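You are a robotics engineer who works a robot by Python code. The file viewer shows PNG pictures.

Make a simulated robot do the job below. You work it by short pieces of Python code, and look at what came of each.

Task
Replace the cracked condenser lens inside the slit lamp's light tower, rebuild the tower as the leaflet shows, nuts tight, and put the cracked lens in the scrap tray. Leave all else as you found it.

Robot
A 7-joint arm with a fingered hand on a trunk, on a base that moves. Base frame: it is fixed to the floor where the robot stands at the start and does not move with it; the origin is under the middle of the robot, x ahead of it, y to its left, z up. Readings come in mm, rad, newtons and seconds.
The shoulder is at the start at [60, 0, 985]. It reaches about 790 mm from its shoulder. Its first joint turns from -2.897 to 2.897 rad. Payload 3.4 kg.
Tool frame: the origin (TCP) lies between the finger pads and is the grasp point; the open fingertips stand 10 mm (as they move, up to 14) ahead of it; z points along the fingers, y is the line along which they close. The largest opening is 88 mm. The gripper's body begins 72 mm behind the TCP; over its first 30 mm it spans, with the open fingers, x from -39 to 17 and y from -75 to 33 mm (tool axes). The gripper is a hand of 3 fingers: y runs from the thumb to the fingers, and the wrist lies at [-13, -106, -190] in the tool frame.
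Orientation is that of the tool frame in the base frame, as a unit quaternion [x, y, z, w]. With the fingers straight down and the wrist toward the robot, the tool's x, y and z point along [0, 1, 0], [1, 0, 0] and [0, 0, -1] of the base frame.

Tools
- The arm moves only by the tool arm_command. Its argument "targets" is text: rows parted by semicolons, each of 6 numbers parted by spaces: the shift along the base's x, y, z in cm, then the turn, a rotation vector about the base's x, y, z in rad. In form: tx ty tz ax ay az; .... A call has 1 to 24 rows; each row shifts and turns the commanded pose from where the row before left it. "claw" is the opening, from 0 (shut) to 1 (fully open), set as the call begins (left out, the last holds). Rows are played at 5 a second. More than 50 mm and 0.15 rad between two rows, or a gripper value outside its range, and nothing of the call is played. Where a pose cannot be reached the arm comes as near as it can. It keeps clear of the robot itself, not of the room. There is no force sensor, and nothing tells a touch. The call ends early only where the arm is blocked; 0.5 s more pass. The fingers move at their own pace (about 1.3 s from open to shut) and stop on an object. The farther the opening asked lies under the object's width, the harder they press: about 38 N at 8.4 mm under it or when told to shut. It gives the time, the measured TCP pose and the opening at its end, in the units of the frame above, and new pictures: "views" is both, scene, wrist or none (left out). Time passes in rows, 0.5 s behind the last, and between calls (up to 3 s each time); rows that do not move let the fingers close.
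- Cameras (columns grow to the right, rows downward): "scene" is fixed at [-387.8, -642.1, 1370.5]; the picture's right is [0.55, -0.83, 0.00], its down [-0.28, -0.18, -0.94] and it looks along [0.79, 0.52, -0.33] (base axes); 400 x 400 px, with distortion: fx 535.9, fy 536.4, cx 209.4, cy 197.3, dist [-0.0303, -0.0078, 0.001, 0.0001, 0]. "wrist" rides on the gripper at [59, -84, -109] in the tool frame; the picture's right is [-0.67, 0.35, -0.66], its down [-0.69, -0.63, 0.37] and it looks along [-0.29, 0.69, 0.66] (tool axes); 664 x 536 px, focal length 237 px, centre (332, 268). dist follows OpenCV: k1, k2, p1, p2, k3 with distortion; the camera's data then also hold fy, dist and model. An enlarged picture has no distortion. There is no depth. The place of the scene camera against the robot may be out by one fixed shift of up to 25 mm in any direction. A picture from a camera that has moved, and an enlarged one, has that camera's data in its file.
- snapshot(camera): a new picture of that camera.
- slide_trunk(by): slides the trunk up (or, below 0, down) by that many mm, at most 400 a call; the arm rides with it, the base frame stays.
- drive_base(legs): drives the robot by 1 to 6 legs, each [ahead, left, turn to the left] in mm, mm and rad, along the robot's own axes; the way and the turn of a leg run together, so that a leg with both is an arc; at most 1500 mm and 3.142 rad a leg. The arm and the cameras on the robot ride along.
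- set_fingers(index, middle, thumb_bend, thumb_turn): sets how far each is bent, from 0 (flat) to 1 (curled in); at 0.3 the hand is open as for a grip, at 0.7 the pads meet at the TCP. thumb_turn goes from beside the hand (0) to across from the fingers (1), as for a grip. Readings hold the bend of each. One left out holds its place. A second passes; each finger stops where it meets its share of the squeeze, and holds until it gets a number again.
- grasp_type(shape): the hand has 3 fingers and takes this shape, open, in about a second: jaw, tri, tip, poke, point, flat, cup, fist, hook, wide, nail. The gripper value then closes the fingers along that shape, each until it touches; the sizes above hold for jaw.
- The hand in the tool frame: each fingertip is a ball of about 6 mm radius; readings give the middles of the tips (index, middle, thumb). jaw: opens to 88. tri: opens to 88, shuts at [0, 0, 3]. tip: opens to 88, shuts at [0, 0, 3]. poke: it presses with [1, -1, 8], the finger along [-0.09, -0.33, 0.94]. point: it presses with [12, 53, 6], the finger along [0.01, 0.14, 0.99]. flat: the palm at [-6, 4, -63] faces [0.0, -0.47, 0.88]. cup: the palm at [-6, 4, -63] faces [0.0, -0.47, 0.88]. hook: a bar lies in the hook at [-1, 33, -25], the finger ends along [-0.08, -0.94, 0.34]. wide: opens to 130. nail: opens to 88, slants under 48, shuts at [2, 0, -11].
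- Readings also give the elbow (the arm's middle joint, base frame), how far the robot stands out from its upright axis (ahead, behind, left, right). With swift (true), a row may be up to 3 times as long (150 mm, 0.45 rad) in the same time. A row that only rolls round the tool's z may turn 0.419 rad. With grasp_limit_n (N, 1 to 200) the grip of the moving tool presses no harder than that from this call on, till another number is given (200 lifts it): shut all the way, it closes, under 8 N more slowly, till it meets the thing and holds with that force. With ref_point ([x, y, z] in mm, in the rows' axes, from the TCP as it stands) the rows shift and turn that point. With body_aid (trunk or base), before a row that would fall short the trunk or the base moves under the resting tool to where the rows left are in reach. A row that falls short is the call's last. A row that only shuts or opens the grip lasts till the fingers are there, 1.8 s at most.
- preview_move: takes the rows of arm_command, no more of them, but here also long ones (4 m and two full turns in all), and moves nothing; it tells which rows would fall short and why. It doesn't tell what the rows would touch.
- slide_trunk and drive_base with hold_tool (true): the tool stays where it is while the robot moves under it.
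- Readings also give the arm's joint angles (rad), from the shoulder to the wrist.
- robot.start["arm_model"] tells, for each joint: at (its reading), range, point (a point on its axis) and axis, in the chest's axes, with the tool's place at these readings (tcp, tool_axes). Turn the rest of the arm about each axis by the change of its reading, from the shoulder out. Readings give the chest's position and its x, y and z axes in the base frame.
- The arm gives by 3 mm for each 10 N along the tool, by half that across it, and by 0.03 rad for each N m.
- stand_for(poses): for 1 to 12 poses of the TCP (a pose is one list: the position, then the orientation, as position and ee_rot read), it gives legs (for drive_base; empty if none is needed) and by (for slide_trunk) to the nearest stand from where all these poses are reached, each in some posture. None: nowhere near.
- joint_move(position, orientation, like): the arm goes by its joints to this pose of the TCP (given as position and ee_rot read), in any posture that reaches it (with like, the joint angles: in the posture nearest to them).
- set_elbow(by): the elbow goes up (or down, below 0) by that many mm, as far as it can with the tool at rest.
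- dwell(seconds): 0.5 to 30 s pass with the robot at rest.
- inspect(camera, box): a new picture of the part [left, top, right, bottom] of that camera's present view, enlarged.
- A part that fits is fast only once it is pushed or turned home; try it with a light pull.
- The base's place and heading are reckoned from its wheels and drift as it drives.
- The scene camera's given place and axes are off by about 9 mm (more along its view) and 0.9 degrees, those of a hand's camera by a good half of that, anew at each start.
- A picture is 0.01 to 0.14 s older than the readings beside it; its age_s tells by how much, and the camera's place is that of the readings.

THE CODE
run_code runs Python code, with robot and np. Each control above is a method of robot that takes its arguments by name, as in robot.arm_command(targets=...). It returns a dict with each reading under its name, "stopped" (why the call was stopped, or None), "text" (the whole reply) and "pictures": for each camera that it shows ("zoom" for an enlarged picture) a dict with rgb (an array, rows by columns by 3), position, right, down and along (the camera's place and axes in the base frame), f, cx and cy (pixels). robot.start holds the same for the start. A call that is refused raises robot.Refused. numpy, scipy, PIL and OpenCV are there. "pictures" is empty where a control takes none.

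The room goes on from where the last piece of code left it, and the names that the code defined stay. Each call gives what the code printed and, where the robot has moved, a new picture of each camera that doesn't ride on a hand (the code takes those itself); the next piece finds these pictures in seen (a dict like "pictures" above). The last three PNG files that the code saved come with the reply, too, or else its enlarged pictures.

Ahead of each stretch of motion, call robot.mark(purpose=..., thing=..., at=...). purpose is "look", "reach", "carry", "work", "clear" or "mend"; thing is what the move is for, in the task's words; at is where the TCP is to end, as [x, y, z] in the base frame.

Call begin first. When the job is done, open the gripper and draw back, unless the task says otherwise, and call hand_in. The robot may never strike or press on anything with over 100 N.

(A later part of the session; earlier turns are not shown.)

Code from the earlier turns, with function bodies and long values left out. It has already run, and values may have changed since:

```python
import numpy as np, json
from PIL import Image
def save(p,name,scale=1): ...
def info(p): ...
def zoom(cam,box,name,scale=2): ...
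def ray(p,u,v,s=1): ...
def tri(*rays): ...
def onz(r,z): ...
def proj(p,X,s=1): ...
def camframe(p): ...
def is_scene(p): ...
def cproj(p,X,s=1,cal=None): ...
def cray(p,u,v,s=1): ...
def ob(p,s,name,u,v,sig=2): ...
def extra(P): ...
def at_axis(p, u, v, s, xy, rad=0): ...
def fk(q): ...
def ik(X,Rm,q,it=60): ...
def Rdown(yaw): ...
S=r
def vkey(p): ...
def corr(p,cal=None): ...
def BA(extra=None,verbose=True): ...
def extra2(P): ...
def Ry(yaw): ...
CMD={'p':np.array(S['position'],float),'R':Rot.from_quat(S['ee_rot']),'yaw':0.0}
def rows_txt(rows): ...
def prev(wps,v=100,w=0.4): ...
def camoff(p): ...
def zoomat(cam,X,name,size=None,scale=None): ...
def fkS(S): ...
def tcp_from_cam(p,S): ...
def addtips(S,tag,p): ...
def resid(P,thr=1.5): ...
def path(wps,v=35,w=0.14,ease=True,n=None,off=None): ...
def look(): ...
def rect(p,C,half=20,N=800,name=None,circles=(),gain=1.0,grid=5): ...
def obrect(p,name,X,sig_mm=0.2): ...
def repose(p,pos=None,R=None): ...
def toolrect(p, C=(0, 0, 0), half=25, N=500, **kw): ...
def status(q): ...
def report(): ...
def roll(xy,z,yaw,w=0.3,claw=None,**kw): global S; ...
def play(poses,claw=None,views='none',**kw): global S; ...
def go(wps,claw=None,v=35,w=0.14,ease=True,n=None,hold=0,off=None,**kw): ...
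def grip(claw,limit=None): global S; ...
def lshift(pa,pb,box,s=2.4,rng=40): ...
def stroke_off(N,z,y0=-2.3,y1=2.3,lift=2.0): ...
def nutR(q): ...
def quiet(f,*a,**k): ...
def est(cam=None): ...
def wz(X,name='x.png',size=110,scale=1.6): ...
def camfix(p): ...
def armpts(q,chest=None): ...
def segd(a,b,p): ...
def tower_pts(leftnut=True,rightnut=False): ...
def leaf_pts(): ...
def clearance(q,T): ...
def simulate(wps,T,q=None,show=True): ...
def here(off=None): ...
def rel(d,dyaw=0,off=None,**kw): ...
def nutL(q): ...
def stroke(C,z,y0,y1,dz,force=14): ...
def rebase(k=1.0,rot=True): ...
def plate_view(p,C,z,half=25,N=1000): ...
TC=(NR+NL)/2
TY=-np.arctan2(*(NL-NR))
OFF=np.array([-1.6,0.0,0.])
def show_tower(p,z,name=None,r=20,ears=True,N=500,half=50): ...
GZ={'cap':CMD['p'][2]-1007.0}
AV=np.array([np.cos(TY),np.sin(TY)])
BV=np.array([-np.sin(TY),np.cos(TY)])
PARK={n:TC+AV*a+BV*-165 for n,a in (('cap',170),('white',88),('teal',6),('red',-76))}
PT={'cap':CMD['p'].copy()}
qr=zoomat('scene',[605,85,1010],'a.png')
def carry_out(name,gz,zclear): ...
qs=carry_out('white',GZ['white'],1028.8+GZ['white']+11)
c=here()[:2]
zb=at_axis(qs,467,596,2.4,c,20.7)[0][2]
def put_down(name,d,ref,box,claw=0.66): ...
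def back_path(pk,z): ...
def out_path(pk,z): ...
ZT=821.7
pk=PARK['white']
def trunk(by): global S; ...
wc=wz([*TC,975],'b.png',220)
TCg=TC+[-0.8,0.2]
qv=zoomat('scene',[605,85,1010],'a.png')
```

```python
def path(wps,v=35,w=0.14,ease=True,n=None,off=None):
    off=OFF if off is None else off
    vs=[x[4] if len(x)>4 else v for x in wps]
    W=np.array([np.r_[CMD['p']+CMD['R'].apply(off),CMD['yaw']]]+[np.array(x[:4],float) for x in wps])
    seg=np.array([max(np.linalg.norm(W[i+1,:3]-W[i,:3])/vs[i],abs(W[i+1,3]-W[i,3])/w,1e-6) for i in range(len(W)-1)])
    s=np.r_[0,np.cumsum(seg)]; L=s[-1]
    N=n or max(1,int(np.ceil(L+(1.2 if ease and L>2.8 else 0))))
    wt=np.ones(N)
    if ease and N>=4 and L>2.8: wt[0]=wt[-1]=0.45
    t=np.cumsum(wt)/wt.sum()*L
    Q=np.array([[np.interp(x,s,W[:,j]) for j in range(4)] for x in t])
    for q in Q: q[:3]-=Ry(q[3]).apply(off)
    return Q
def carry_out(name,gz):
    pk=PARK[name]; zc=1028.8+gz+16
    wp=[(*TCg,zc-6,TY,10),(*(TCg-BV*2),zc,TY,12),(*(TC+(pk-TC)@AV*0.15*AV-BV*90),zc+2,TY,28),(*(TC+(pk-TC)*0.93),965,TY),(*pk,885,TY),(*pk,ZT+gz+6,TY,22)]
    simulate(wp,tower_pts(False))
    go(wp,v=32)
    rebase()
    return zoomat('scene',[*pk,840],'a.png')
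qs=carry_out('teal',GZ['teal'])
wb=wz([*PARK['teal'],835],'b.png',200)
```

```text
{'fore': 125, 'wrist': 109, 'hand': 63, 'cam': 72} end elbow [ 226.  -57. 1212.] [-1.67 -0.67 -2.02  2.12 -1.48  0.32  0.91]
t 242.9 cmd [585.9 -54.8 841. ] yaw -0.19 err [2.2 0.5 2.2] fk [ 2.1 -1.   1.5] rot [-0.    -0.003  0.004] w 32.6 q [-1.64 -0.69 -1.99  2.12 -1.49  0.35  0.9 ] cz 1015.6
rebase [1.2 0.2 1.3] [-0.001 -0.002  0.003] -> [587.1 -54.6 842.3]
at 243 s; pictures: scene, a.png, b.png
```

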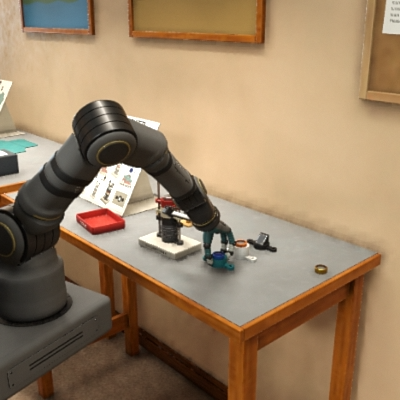

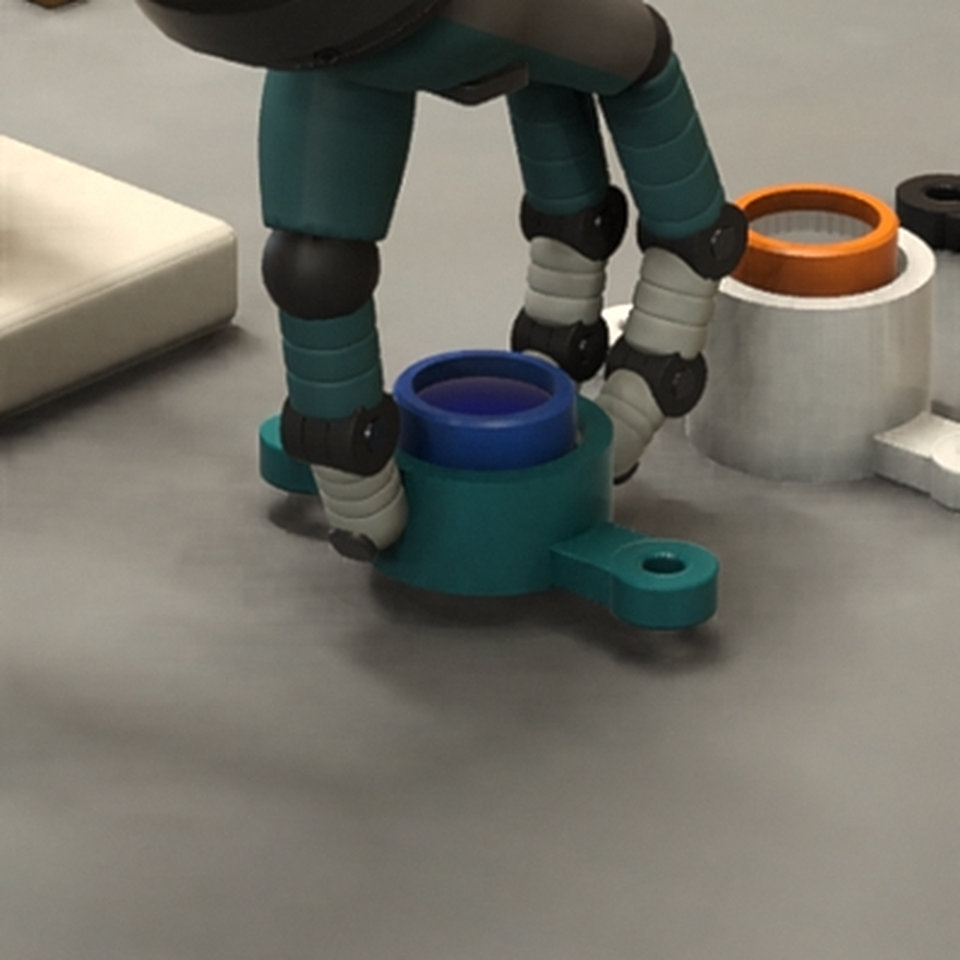

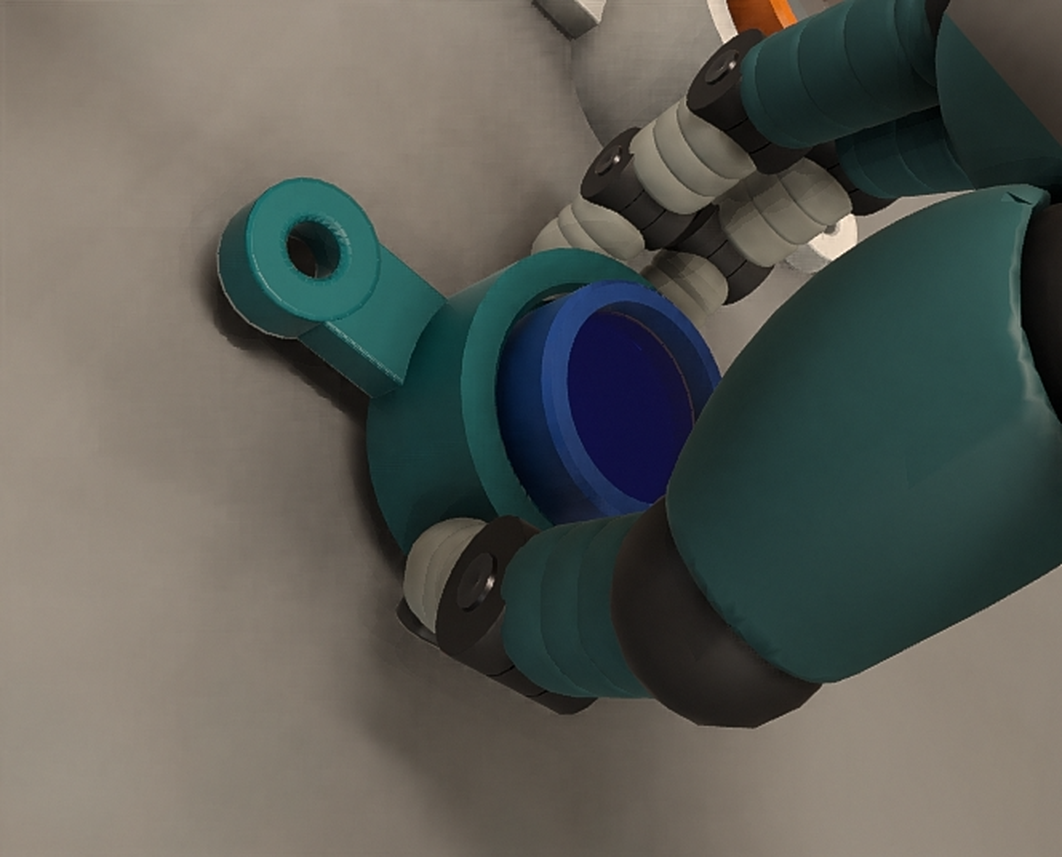

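```python
c=here()[:2]; zb=at_axis(qs,483,596,2.4,c,20.7)[0][2]; print(zb,CMD['p'][2]-zb)
qt=put_down('teal',zb-ZT,qs,(600,528,725,635))
TEALW=wz([*PARK['teal'],835],'x.png',200)
robot.mark(purpose='reach',thing='red ring with the aperture disc',at=[*TC,950])
def back_path(pk,z):
    return [(*pk,875,TY,22),(*(TC+(pk-TC)*0.93),965,TY),(*(TC+(pk-TC)@AV*0.15*AV-BV*90),1052,TY),(*(TCg-BV*12),1052,TY),(*TCg,1035,TY,22),(*TCg,z,TY,22)]
for a,b in ((-76,-165),(20,-280),(-30,-270)):
    pk=TC+AV*a+BV*b; print(a,b,end=' '); simulate(back_path(PARK['teal'],950)+out_path(pk,1055),tower_pts(False))
go(back_path(PARK['teal'],963),v=32)
rebase()
wc=wz([*TC,955],'b.png',220)
qu=zoomat('scene',[605,85,990],'c.png')
Image.fromarray(show_tower(wc,955,N=700,r=20.7)).save('a.png')
```

```text
828.2 14.146312649320862
t 243.9 cmd [587.1 -54.6 835.8] yaw -0.19 err [-0.7 -1.1  0.3] fk [ 0.3 -1.9 -0.1] rot [-0.002 -0.004 -0.001] w 33.7 q [-1.66 -0.7  -2.02  2.12 -1.54  0.34  0.94] cz 1015.6
down [ 0.09 -7.21  0.9 ]
t 245.3 cmd [587.1 -54.6 835.8] yaw -0.19 err [-0.7 -1.1  0.5] fk [ 0.2 -1.8 -0.2] rot [-0.002 -0.004 -0.001] w 58.9 q [-1.66 -0.7  -2.02  2.12 -1.54  0.34  0.94] cz 1015.6
   tips [[4.6, 35.2, 3.1], [-10.6, 34.3, 3.7], [0.4, -35.6, 3.3]]
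rebase [-0.7 -1.1  0. ] [-0.003 -0.003 -0.002] -> [586.4 -55.7 835.9]
released [-0.38 -7.61  0.9 ]
-76 -165 {'fore': 100, 'wrist': 84, 'hand': 11, 'cam': 29} end elbow [ 179.  -15. 1246.] [-1.3  -0.46 -1.83  2.44 -1.81  0.15  1.27]
20 -280 {'fore': 103, 'wrist': 87, 'hand': 14, 'cam': 32} end elbow [ 187. -116. 1146.] [-1.47 -1.   -1.93  1.84 -1.24  0.49  0.27]
-30 -270 {'fore': 99, 'wrist': 83, 'hand': 11, 'cam': 29} end elbow [ 146. -104. 1162.] [-1.27 -0.94 -1.86  2.06 -1.31  0.44  0.34]
t 248.9 cmd [611.2 108.4 963. ] yaw -0.19 err [-1.7  2.8 -1.4] fk [ 0.6  1.1 -1.3] rot [0.004 0.001 0.002] w 58.8 q [-1.72 -0.32 -1.57  2.07 -0.91  0.59  0.9 ] cz 1017.3
rebase [-0.9  2.1 -1.4] [0.005 0.003 0.001] -> [610.3 110.5 961.6]
at 249 s; pictures: scene, b.png, c.png, a.png
```

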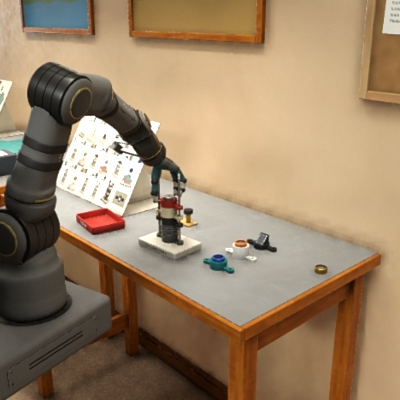

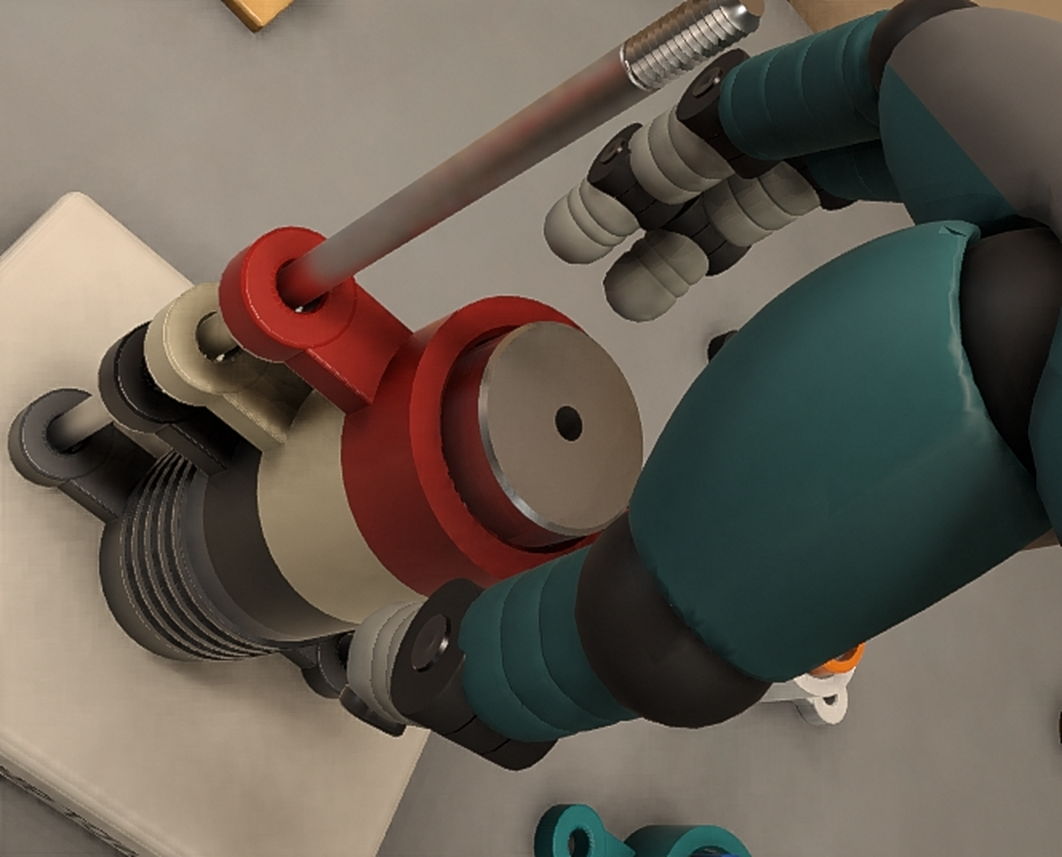

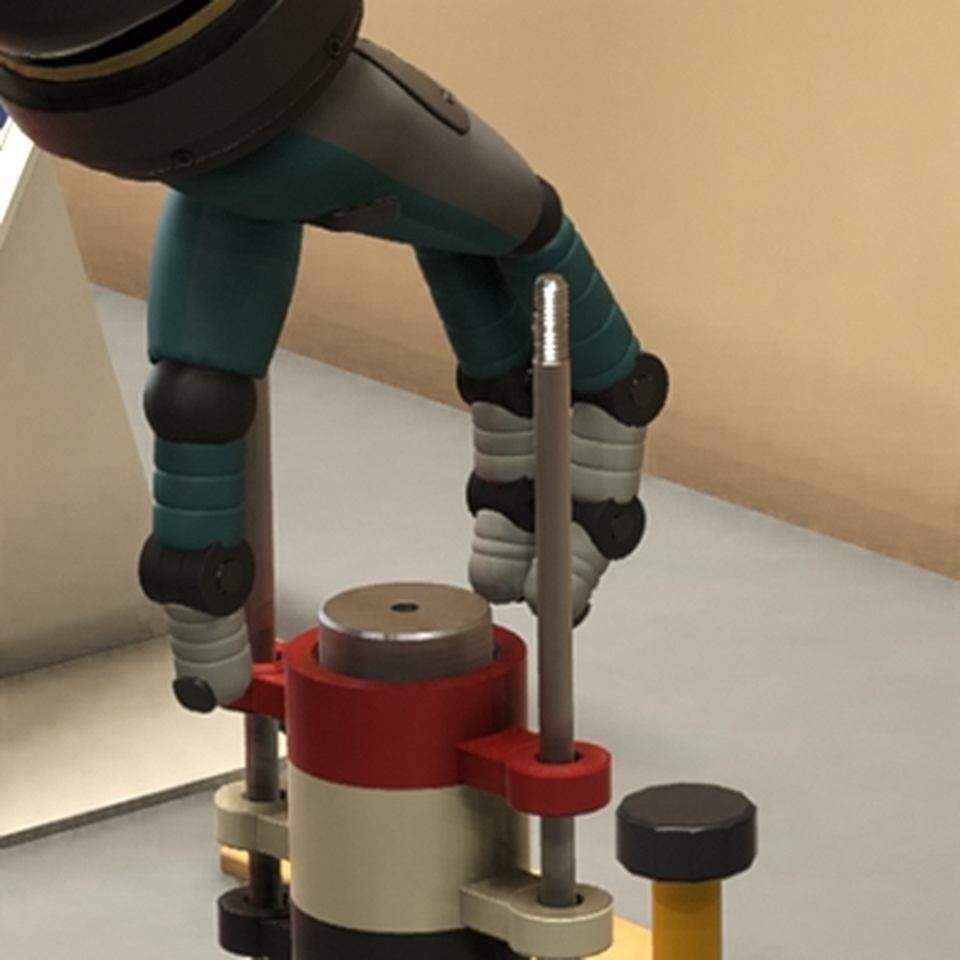

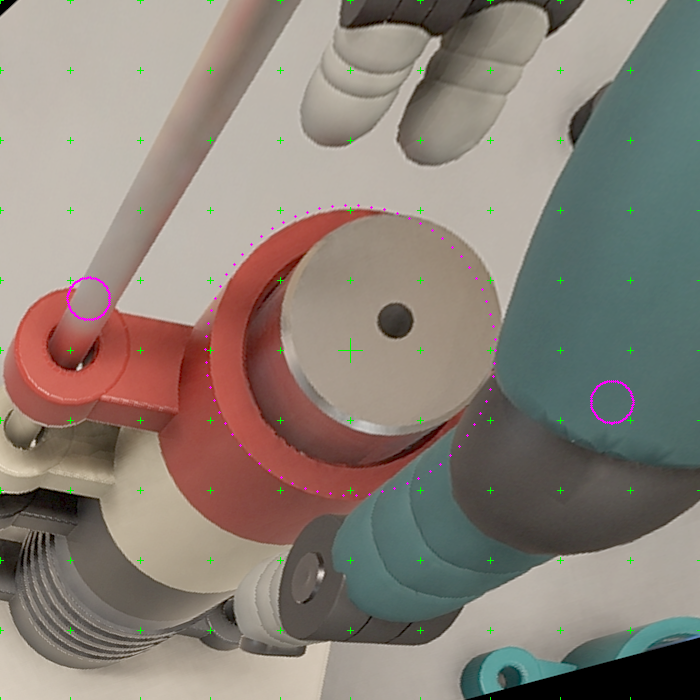

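```python
PARK['red']=TC+AV*-30+BV*-270
TCg=TC+[-0.5,-0.1]
go([(*TCg,950.8,TY)],v=6)
rebase()
if np.linalg.norm(here()[:2]-TCg)>0.8: go([(*TCg,950.8,TY)],claw=0.0,n=1,hold=3,grasp_limit_n=14)
else: grip(0.0,14)
print(S['fingertips'])
rebase(); GZ['red']=CMD['p'][2]-937.2
robot.mark(purpose='carry',thing='red ring with the aperture disc to the table',at=[*PARK['red'],ZT+GZ['red']])
go([(*TCg,997,TY)],v=9)
rebase()
qv=zoomat('scene',[605,85,975],'a.png')
wd=wz([*TC,960],'b.png',200)
print('rod tip',lshift(qr,qv,(528,370,570,420)))
```

```text
t 249.7 cmd [611.5 108.1 950.8] yaw -0.19 err [ 0.7 -0.9  0.7] fk [ 3.  -2.6  1.2] rot [-0.    -0.003  0.002] w 58.8 q [-1.78 -0.31 -1.65  2.08 -0.95  0.56  0.93] cz 1017.2
rebase [ 1.6 -1.   0.9] [-0.003 -0.003  0.002] -> [613.  107.2 951.7]
t 251.1 cmd [611.5 108.1 950.8] yaw -0.19 err [-1.5  0.9 -0.7] fk [ 1.3 -0.7  0.4] rot [0.004 0.001 0.004] w 36.7 q [-1.77 -0.32 -1.64  2.09 -0.94  0.56  0.92] cz 1017.2
[[4.6, 24.6, 2.1], [-9.8, 25.8, 4.1], [1.2, -23.3, 2.2]]
rebase [-0.6  0.2 -0.2] [0.004 0.001 0.003] -> [610.9 108.3 950.6]
t 253.1 cmd [611.5 108.1 997. ] yaw -0.19 err [-0.3  0.3  0. ] fk [ 1.7 -1.   0.6] rot [ 0.004  0.001 -0.005] w 33.9 q [-1.6  -0.35 -1.41  2.   -0.85  0.7   0.82] cz 1017.2
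rebase [0.2 0.2 0.1] [ 0.002  0.001 -0.006] -> [611.6 108.3 997.1]
rod tip [0.09 0.08 0.71]
at 253 s; pictures: scene, a.png, b.png
```

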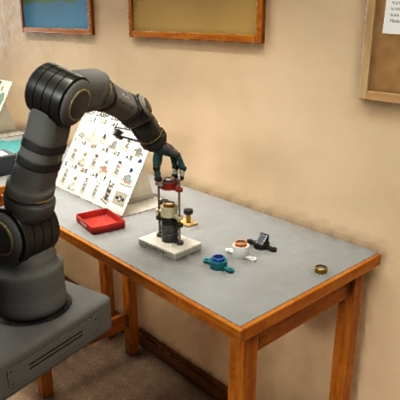

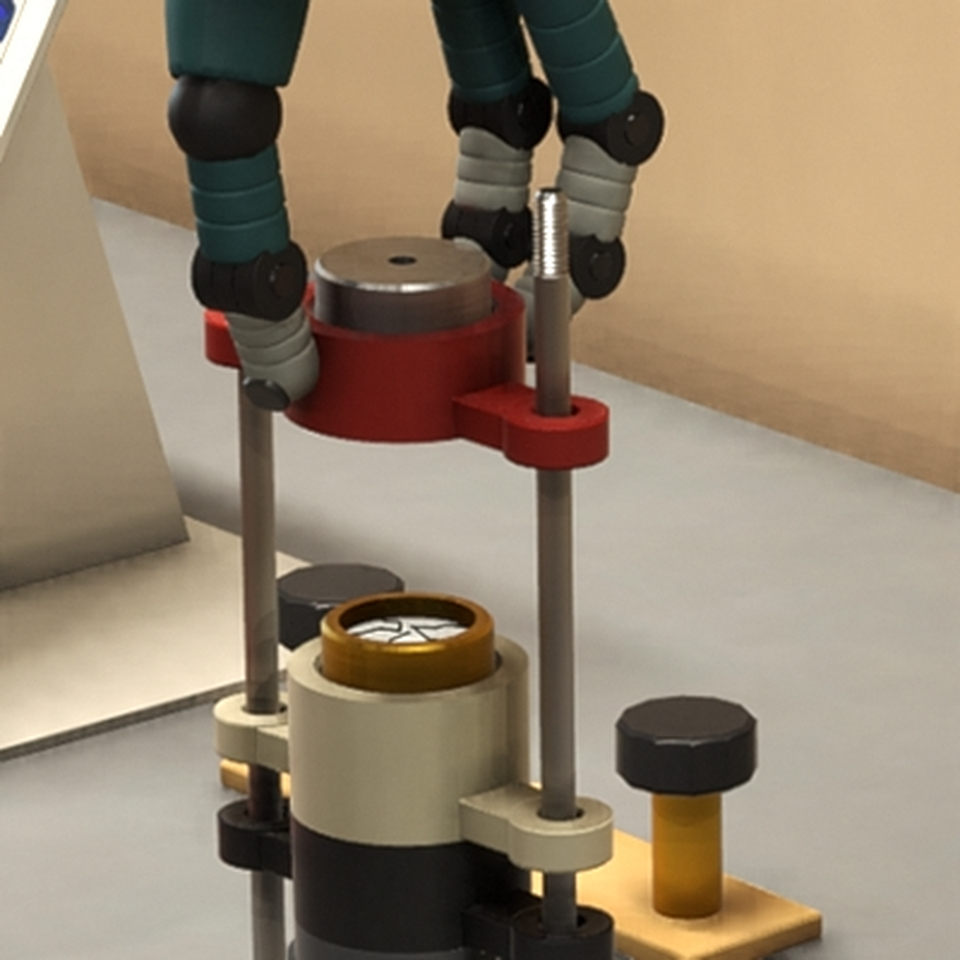

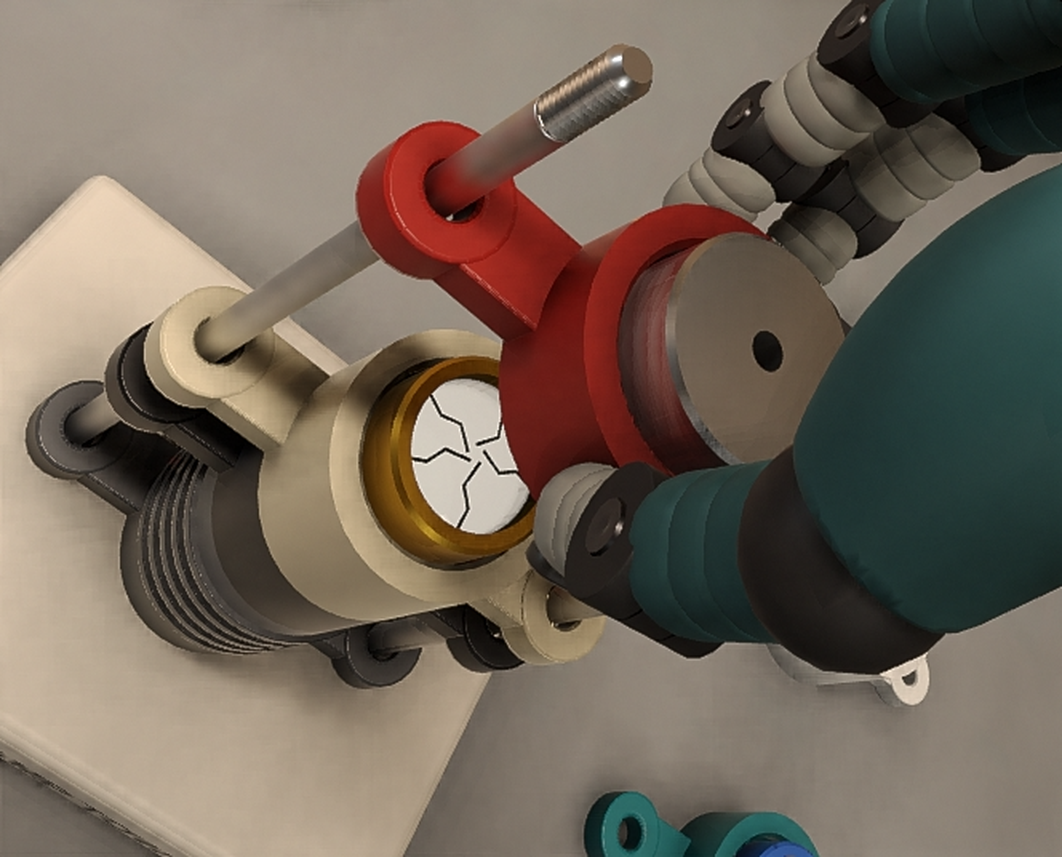

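```python
LENS_OLD_PIC=qv
print('lens top',at_axis(qv,408,620,2.4,TC),'front edge',at_axis(qv,408,648,2.4,TC,14.5),'cream top front',at_axis(qv,409,700,2.4,TC,20.7),'edges',at_axis(qv,321,640,2.4,TC)[1],at_axis(qv,496,640,2.4,TC)[1])
qs=carry_out('red',GZ['red'])
wb=wz([*PARK['red'],835],'b.png',200)
```

```text
lens top (array([611.9, 106.4, 944.7]), -0.3) front edge (array([600.3,  97.7, 944.6]), -0.3) cream top front (array([595.3,  94. , 937.4]), -0.3) edges 14.7 -15.4
{'fore': 144, 'wrist': 128, 'hand': 56, 'cam': 74} end elbow [ 143. -105. 1159.] [-1.25 -0.96 -1.83  2.07 -1.33  0.47  0.34]
t 257.7 cmd [ 530.3 -150.8  841.1] yaw -0.19 err [-0.1 -0.5  0.9] fk [-0.7 -1.4  1.7] rot [ 0.003 -0.     0.002] w 34.0 q [-1.25 -0.96 -1.83  2.06 -1.31  0.47  0.32] cz 1017.6
rebase [-0.9 -0.5  1.5] [ 0.002 -0.     0.002] -> [ 529.4 -151.4  842.6]
at 258 s; pictures: scene, a.png, b.png
```

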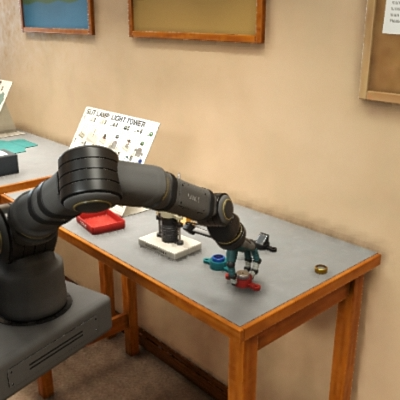

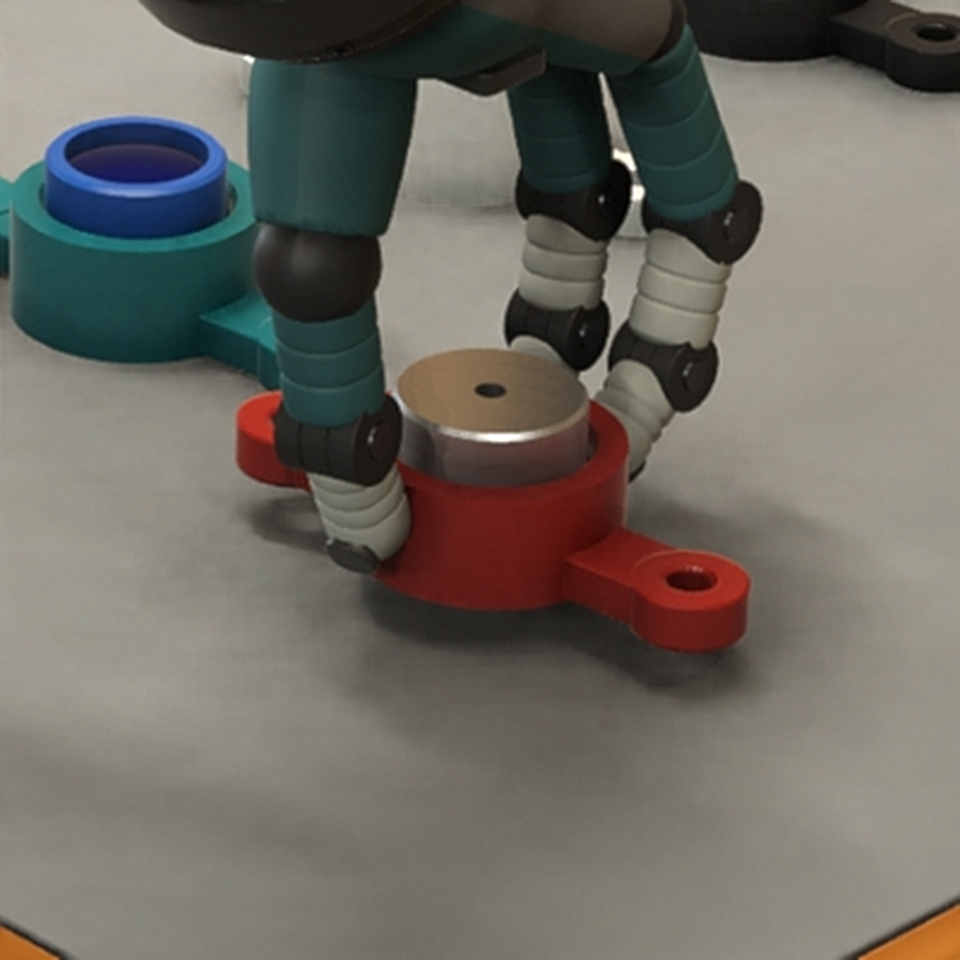

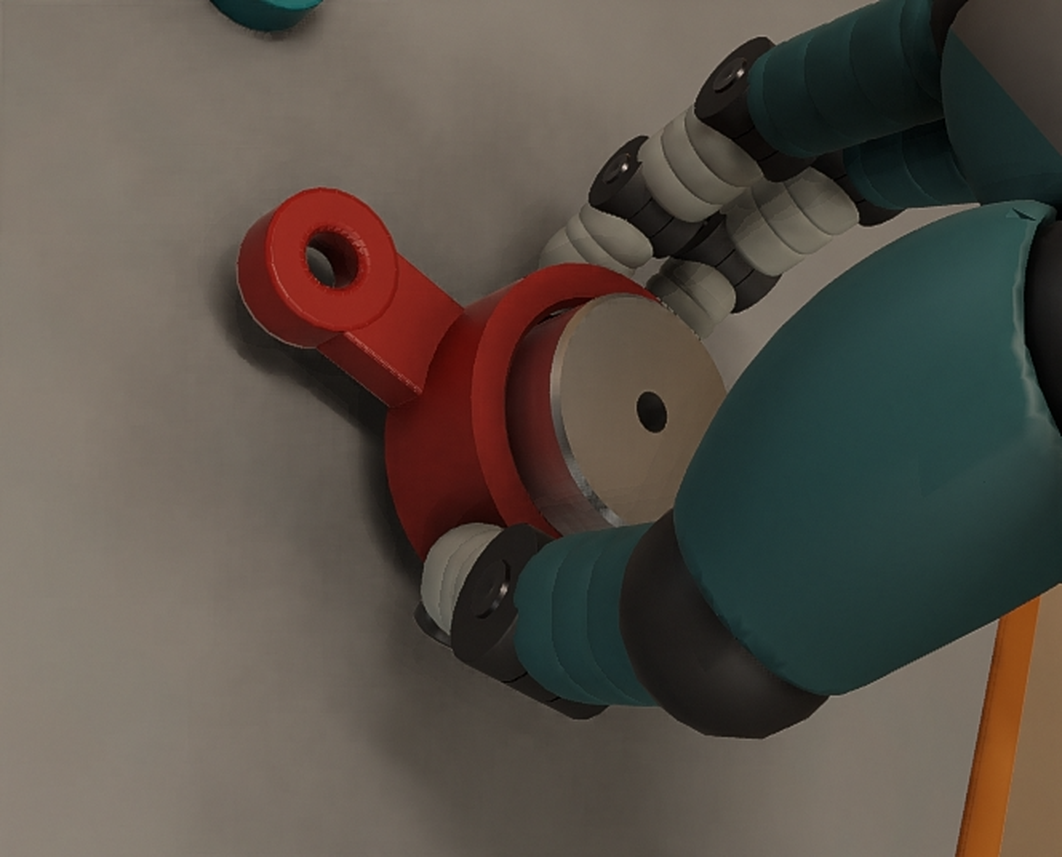

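```python
c=here()[:2]; zb=at_axis(qs,489,609,2.4,c,20.7)[0][2]; print(zb,CMD['p'][2]-zb)
qt=put_down('red',zb-ZT+0.2,qs,(625,540,755,660))
REDW=wz([*PARK['red'],835],'x.png',200)
robot.mark(purpose='reach',thing='cracked lens',at=[*TC,947])
TCg=TC+[-0.3,-0.3]
bp=back_path(PARK['red'],954)
go(bp[:2],v=32,ease=True) if False else None
Q=path(bp,32); poses=[(q[:3],Ry(q[3])) for q in Q]
play(poses[:6]); play(poses[6:],claw=0.44); CMD['yaw']=TY; report()
rebase()
wc=wz([*TC,944],'b.png',170)
qu=zoomat('scene',[605,85,965],'c.png')
Image.fromarray(np.hstack([rect(wc,[*TC,944.7],25,600,circles=[15,11.8],gain=1.5),rect(wc,[*TC,937.4],25,600,circles=[20.7,16.3],gain=1.5)])).save('a.png')
print(S['fingertips'])
```

```text
830.1 12.473629755257889
t 258.8 cmd [ 529.4 -151.4  834. ] yaw -0.19 err [0.6 0.7 0.5] fk [-0.4 -0.4  0.2] rot [ 0.001 -0.002  0.001] w 33.2 q [-1.26 -0.97 -1.86  2.06 -1.34  0.45  0.34] cz 1017.7
down [-0.95 -8.49  0.9 ]
t 260.2 cmd [ 529.4 -151.4  834. ] yaw -0.19 err [-0.5 -0.3 -1.6] fk [-0.1 -0.8 -0.5] rot [ 0.001 -0.002 -0.002] w 58.6 q [-1.27 -0.96 -1.86  2.06 -1.35  0.45  0.35] cz 1017.6
   tips [[4.4, 34.9, 4.8], [-9.6, 34.6, 3.0], [-0.8, -35.2, 2.8]]
rebase [-0.8 -0.1 -1. ] [ 0.001 -0.    -0.001] -> [ 528.6 -151.5  833. ]
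released [-0.57 -8.59  0.9 ]
t 265.1 cmd [611.7 107.9 954. ] yaw -0.19 err [ 1.2 -0.   0.4] fk [ 1.7  1.5 -0.1] rot [-0.008  0.001  0.002] w 38.9 q [-1.78 -0.31 -1.64  2.07 -0.94  0.57  0.92] cz 1016.0
rebase [1.  1.3 0. ] [-0.011  0.     0.002] -> [612.7 109.3 954. ]
[[4.4, 25.0, 3.8], [-8.9, 25.2, 2.8], [-0.3, -25.4, 3.6]]
at 265 s; pictures: scene, b.png, c.png, a.png
```

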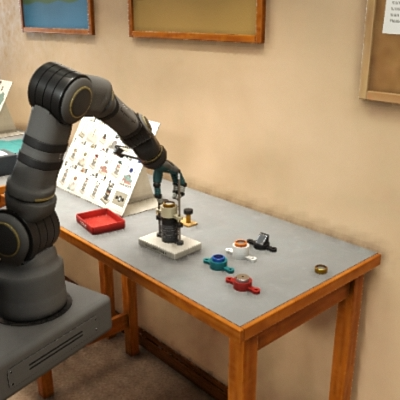

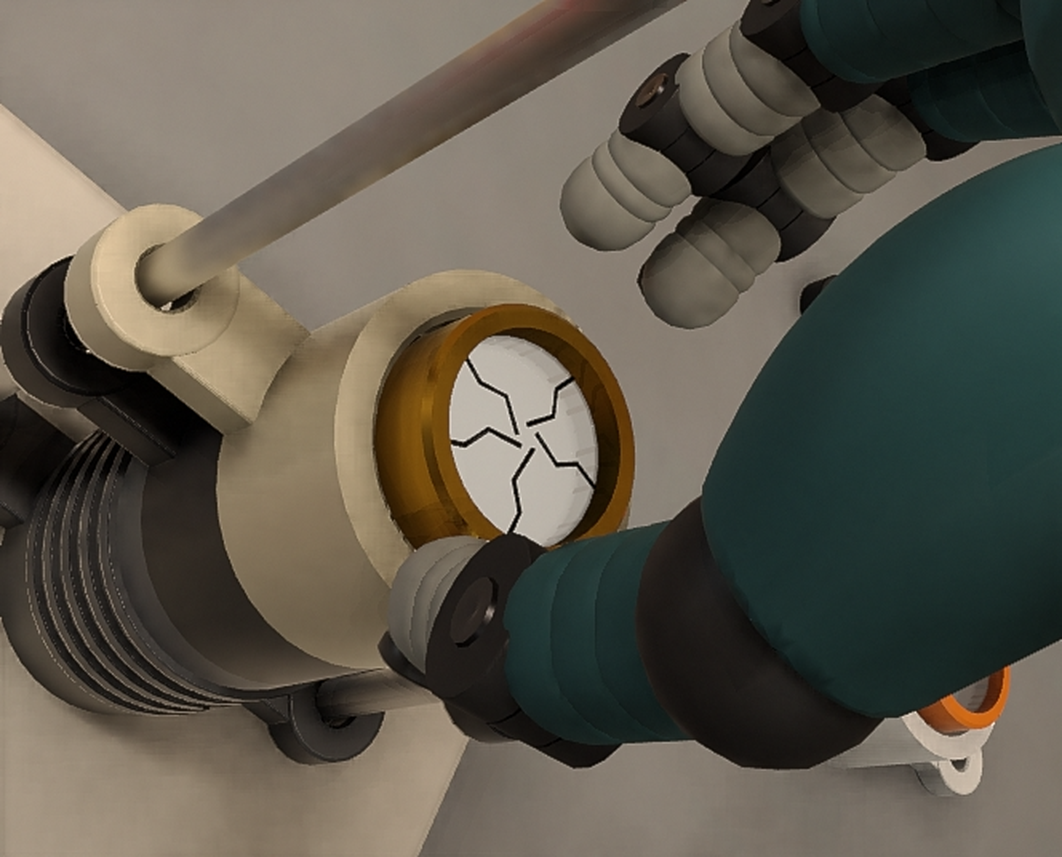

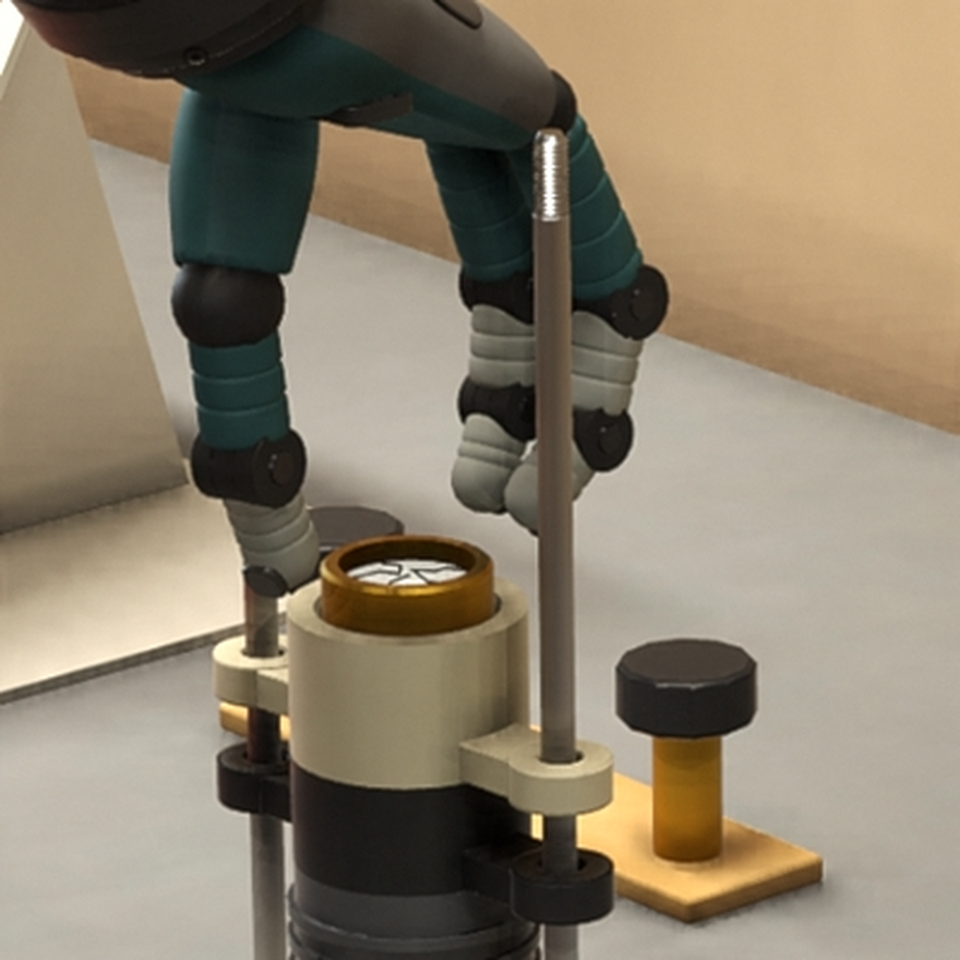

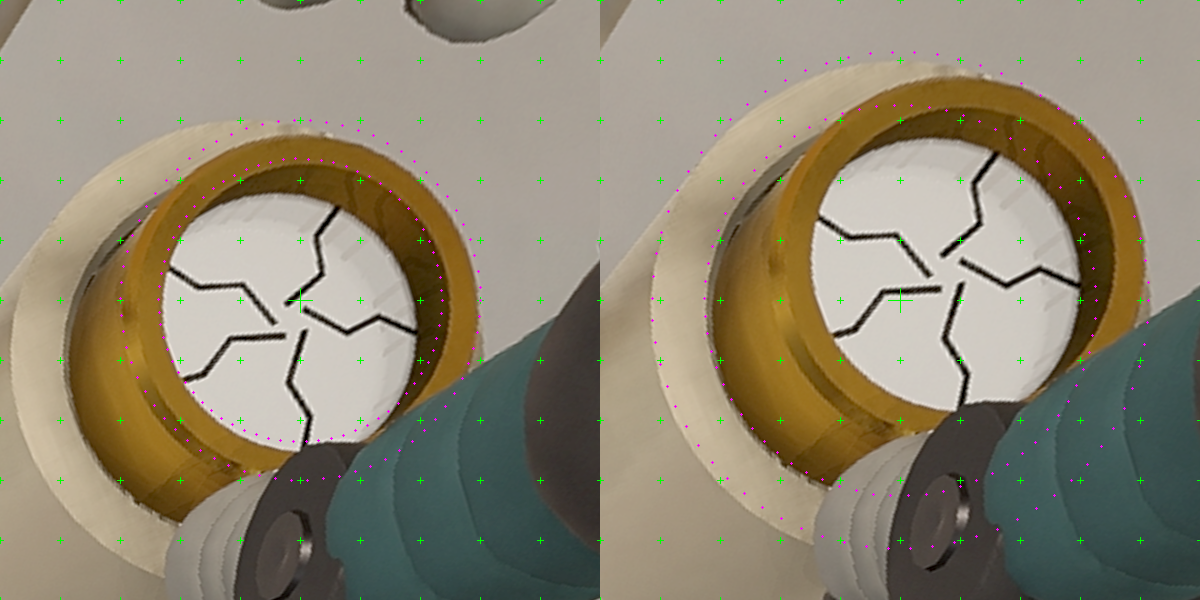

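```python
tips=[CMD['p']+CMD['R'].apply(t) for t in S['fingertips']]
print(np.round(tips,1))
print('thumb centre',at_axis(qu,283,555,2.4,tips[2][:2]),'bottom',at_axis(qu,290,593,2.4,tips[2][:2]))
print('index centre',at_axis(qu,481,483,2.4,tips[0][:2]),'bottom',at_axis(qu,483,514,2.4,tips[0][:2]))
print('middle centre',at_axis(qu,534,503,2.4,tips[1][:2]))
im=Image.fromarray(qu['rgb']).crop((85,175,255,280)).resize((1190,735),Image.BICUBIC); im.save('a.png')
```

```text
[[638.1 108.7 950.2]
 [635.7  95.7 951.4]
 [587.7 113.8 950.4]]
thumb centre (array([587.4, 114.2, 951.5]), 0.5) bottom (array([588. , 113.4, 944.7]), -0.5)
index centre (array([637.6, 109.4, 951.4]), 0.8) bottom (array([637.7, 109.2, 945.7]), 0.5)
middle centre (array([635.2,  96.3, 950.8]), 0.8)
at 265 s; pictures: a.png
```

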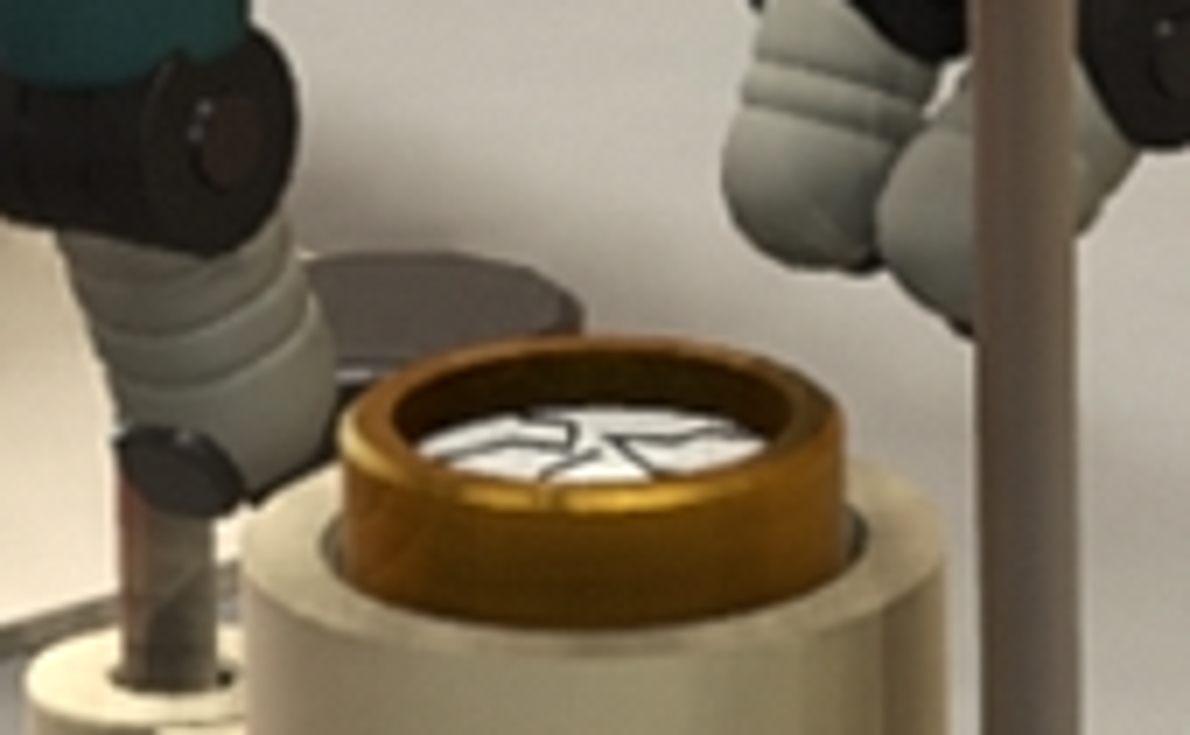

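```python
TCl=TC+[-0.75,-0.5]
go([(*TCl,954.0-7.5,TY)],v=4,ease=False)
rebase()
qw=zoomat('scene',[605,85,965],'x.png'); print('thumb moved',lshift(qu,qw,(185,430,310,510),rng=30))
Image.fromarray(qw['rgb']).crop((85,190,255,295)).resize((1190,735),Image.BICUBIC).save('a.png')
we=wz([*TC,944],'b.png',170)
```

```text
t 265.9 cmd [611.2 107.7 946.5] yaw -0.19 err [-1.2 -2.4 -0.4] fk [-0.4 -1.  -1.4] rot [ 0.003 -0.003  0.002] w 38.9 q [-1.78 -0.31 -1.66  2.1  -0.95  0.54  0.94] cz 1016.0
rebase [-1.1 -0.9 -0.8] [ 0.001 -0.002  0.001] -> [610.1 106.9 945.7]
thumb moved [ 0.57 -8.29  0.91]
at 266 s; pictures: scene, x.png, a.png, b.png
```

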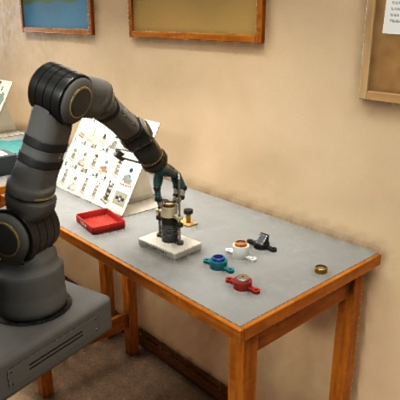

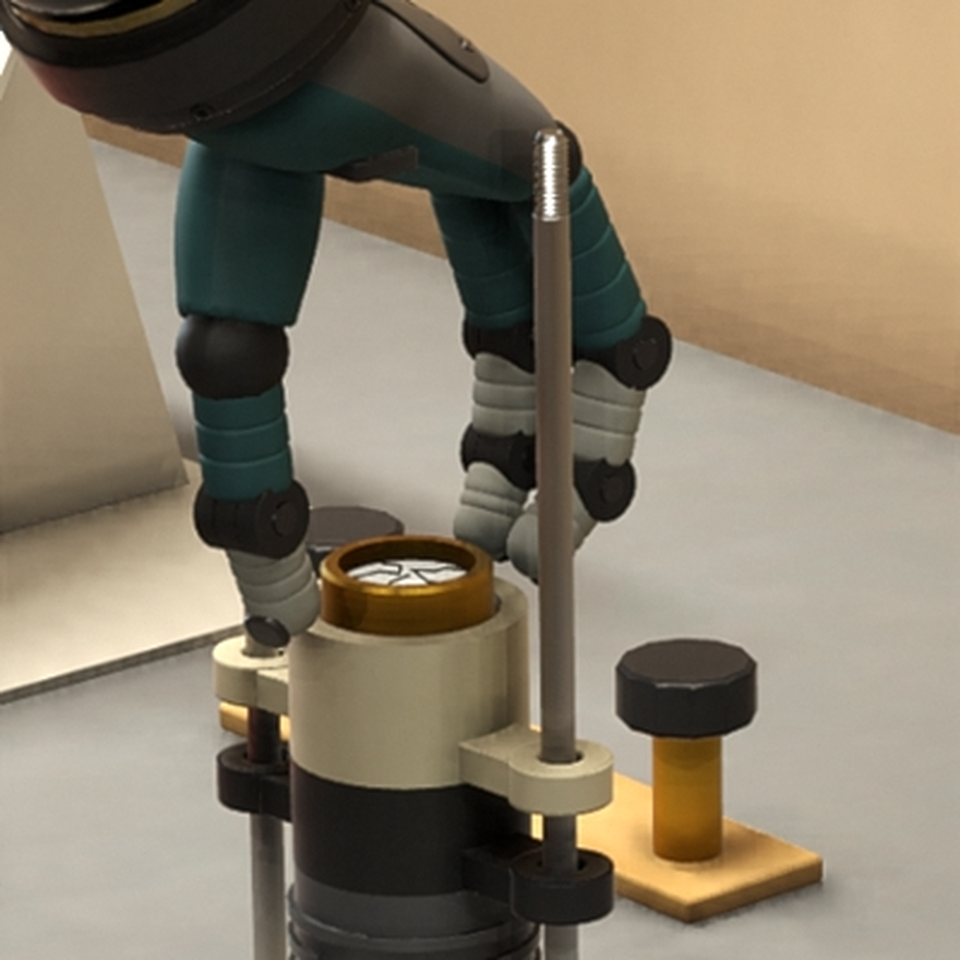

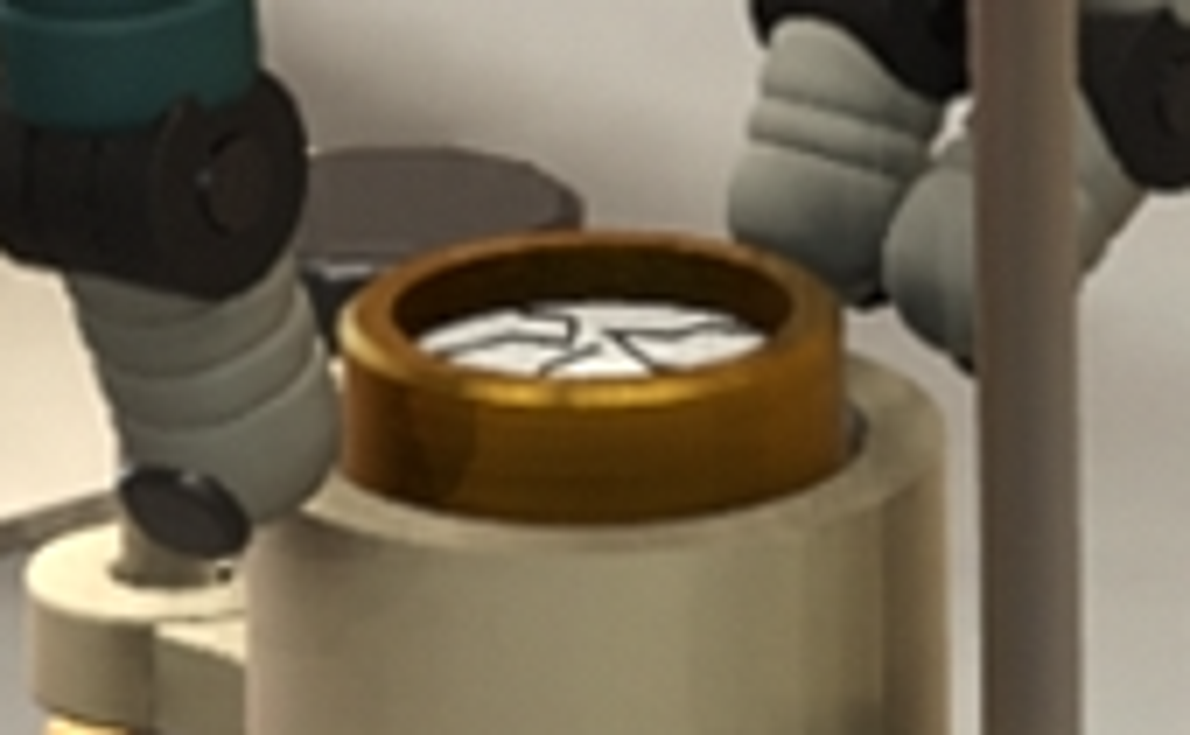

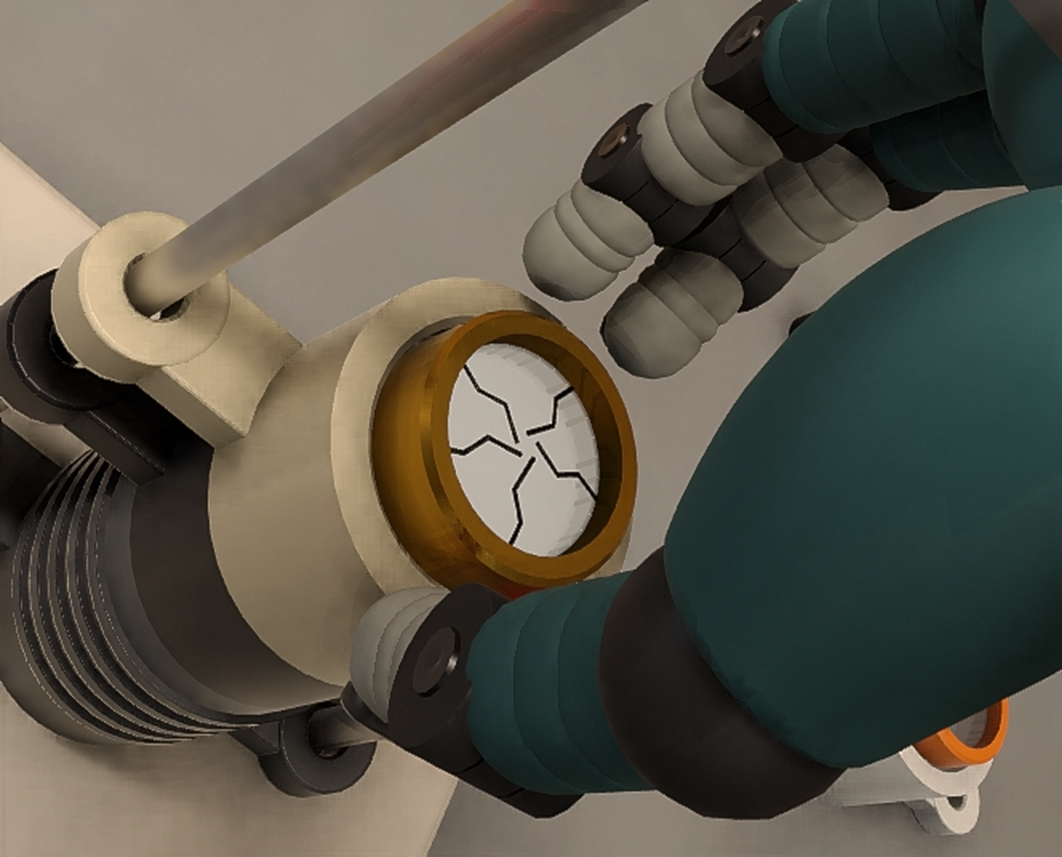

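```python
grip(0.0,7)
qx=zoomat('scene',[605,85,965],'x.png')
wf=wz([*TC,944],'x.png',170)
robot.mark(purpose='carry',thing='cracked lens to the scrap tray',at=[620,350,838])
rel([0.5,0.5,11],v=4,ease=False)
rebase()
qy=zoomat('scene',[605,85,965],'x.png')
wg=wz([*TC,950],'b.png',170)
cr=lambda q: np.array(Image.fromarray(q['rgb']).crop((85,175,255,320)).resize((595,507),Image.BICUBIC))
Image.fromarray(np.hstack([cr(qx),cr(qy)])).save('a.png')
print(S['fingertips'])
```

```text
t 267.1 cmd [610.1 106.9 945.7] yaw -0.19 err [ 0.  -1.6  0.4] fk [ 0.9 -0.4 -0.6] rot [ 0.002 -0.001  0.001] w 27.7 q [-1.78 -0.31 -1.66  2.1  -0.95  0.54  0.94] cz 1016.0
   tips [[4.8, 18.9, 3.2], [-8.8, 18.6, 2.8], [-0.2, -18.6, 1.7]]
t 268.1 cmd [610.6 107.4 956.7] yaw -0.19 err [ 0.9 -0.7  0.1] fk [ 1.2 -0.3 -0.9] rot [ 0.003 -0.003  0.001] w 27.7 q [-1.74 -0.31 -1.61  2.08 -0.92  0.57  0.9 ] cz 1016.0
rebase [ 0.5  0.1 -0.5] [-0.    -0.003  0.001] -> [611.1 107.4 956.1]
[[5.0, 17.7, 3.5], [-8.8, 18.6, 2.8], [-0.2, -18.6, 1.7]]
at 268 s; pictures: scene, x.png, b.png, a.png
```

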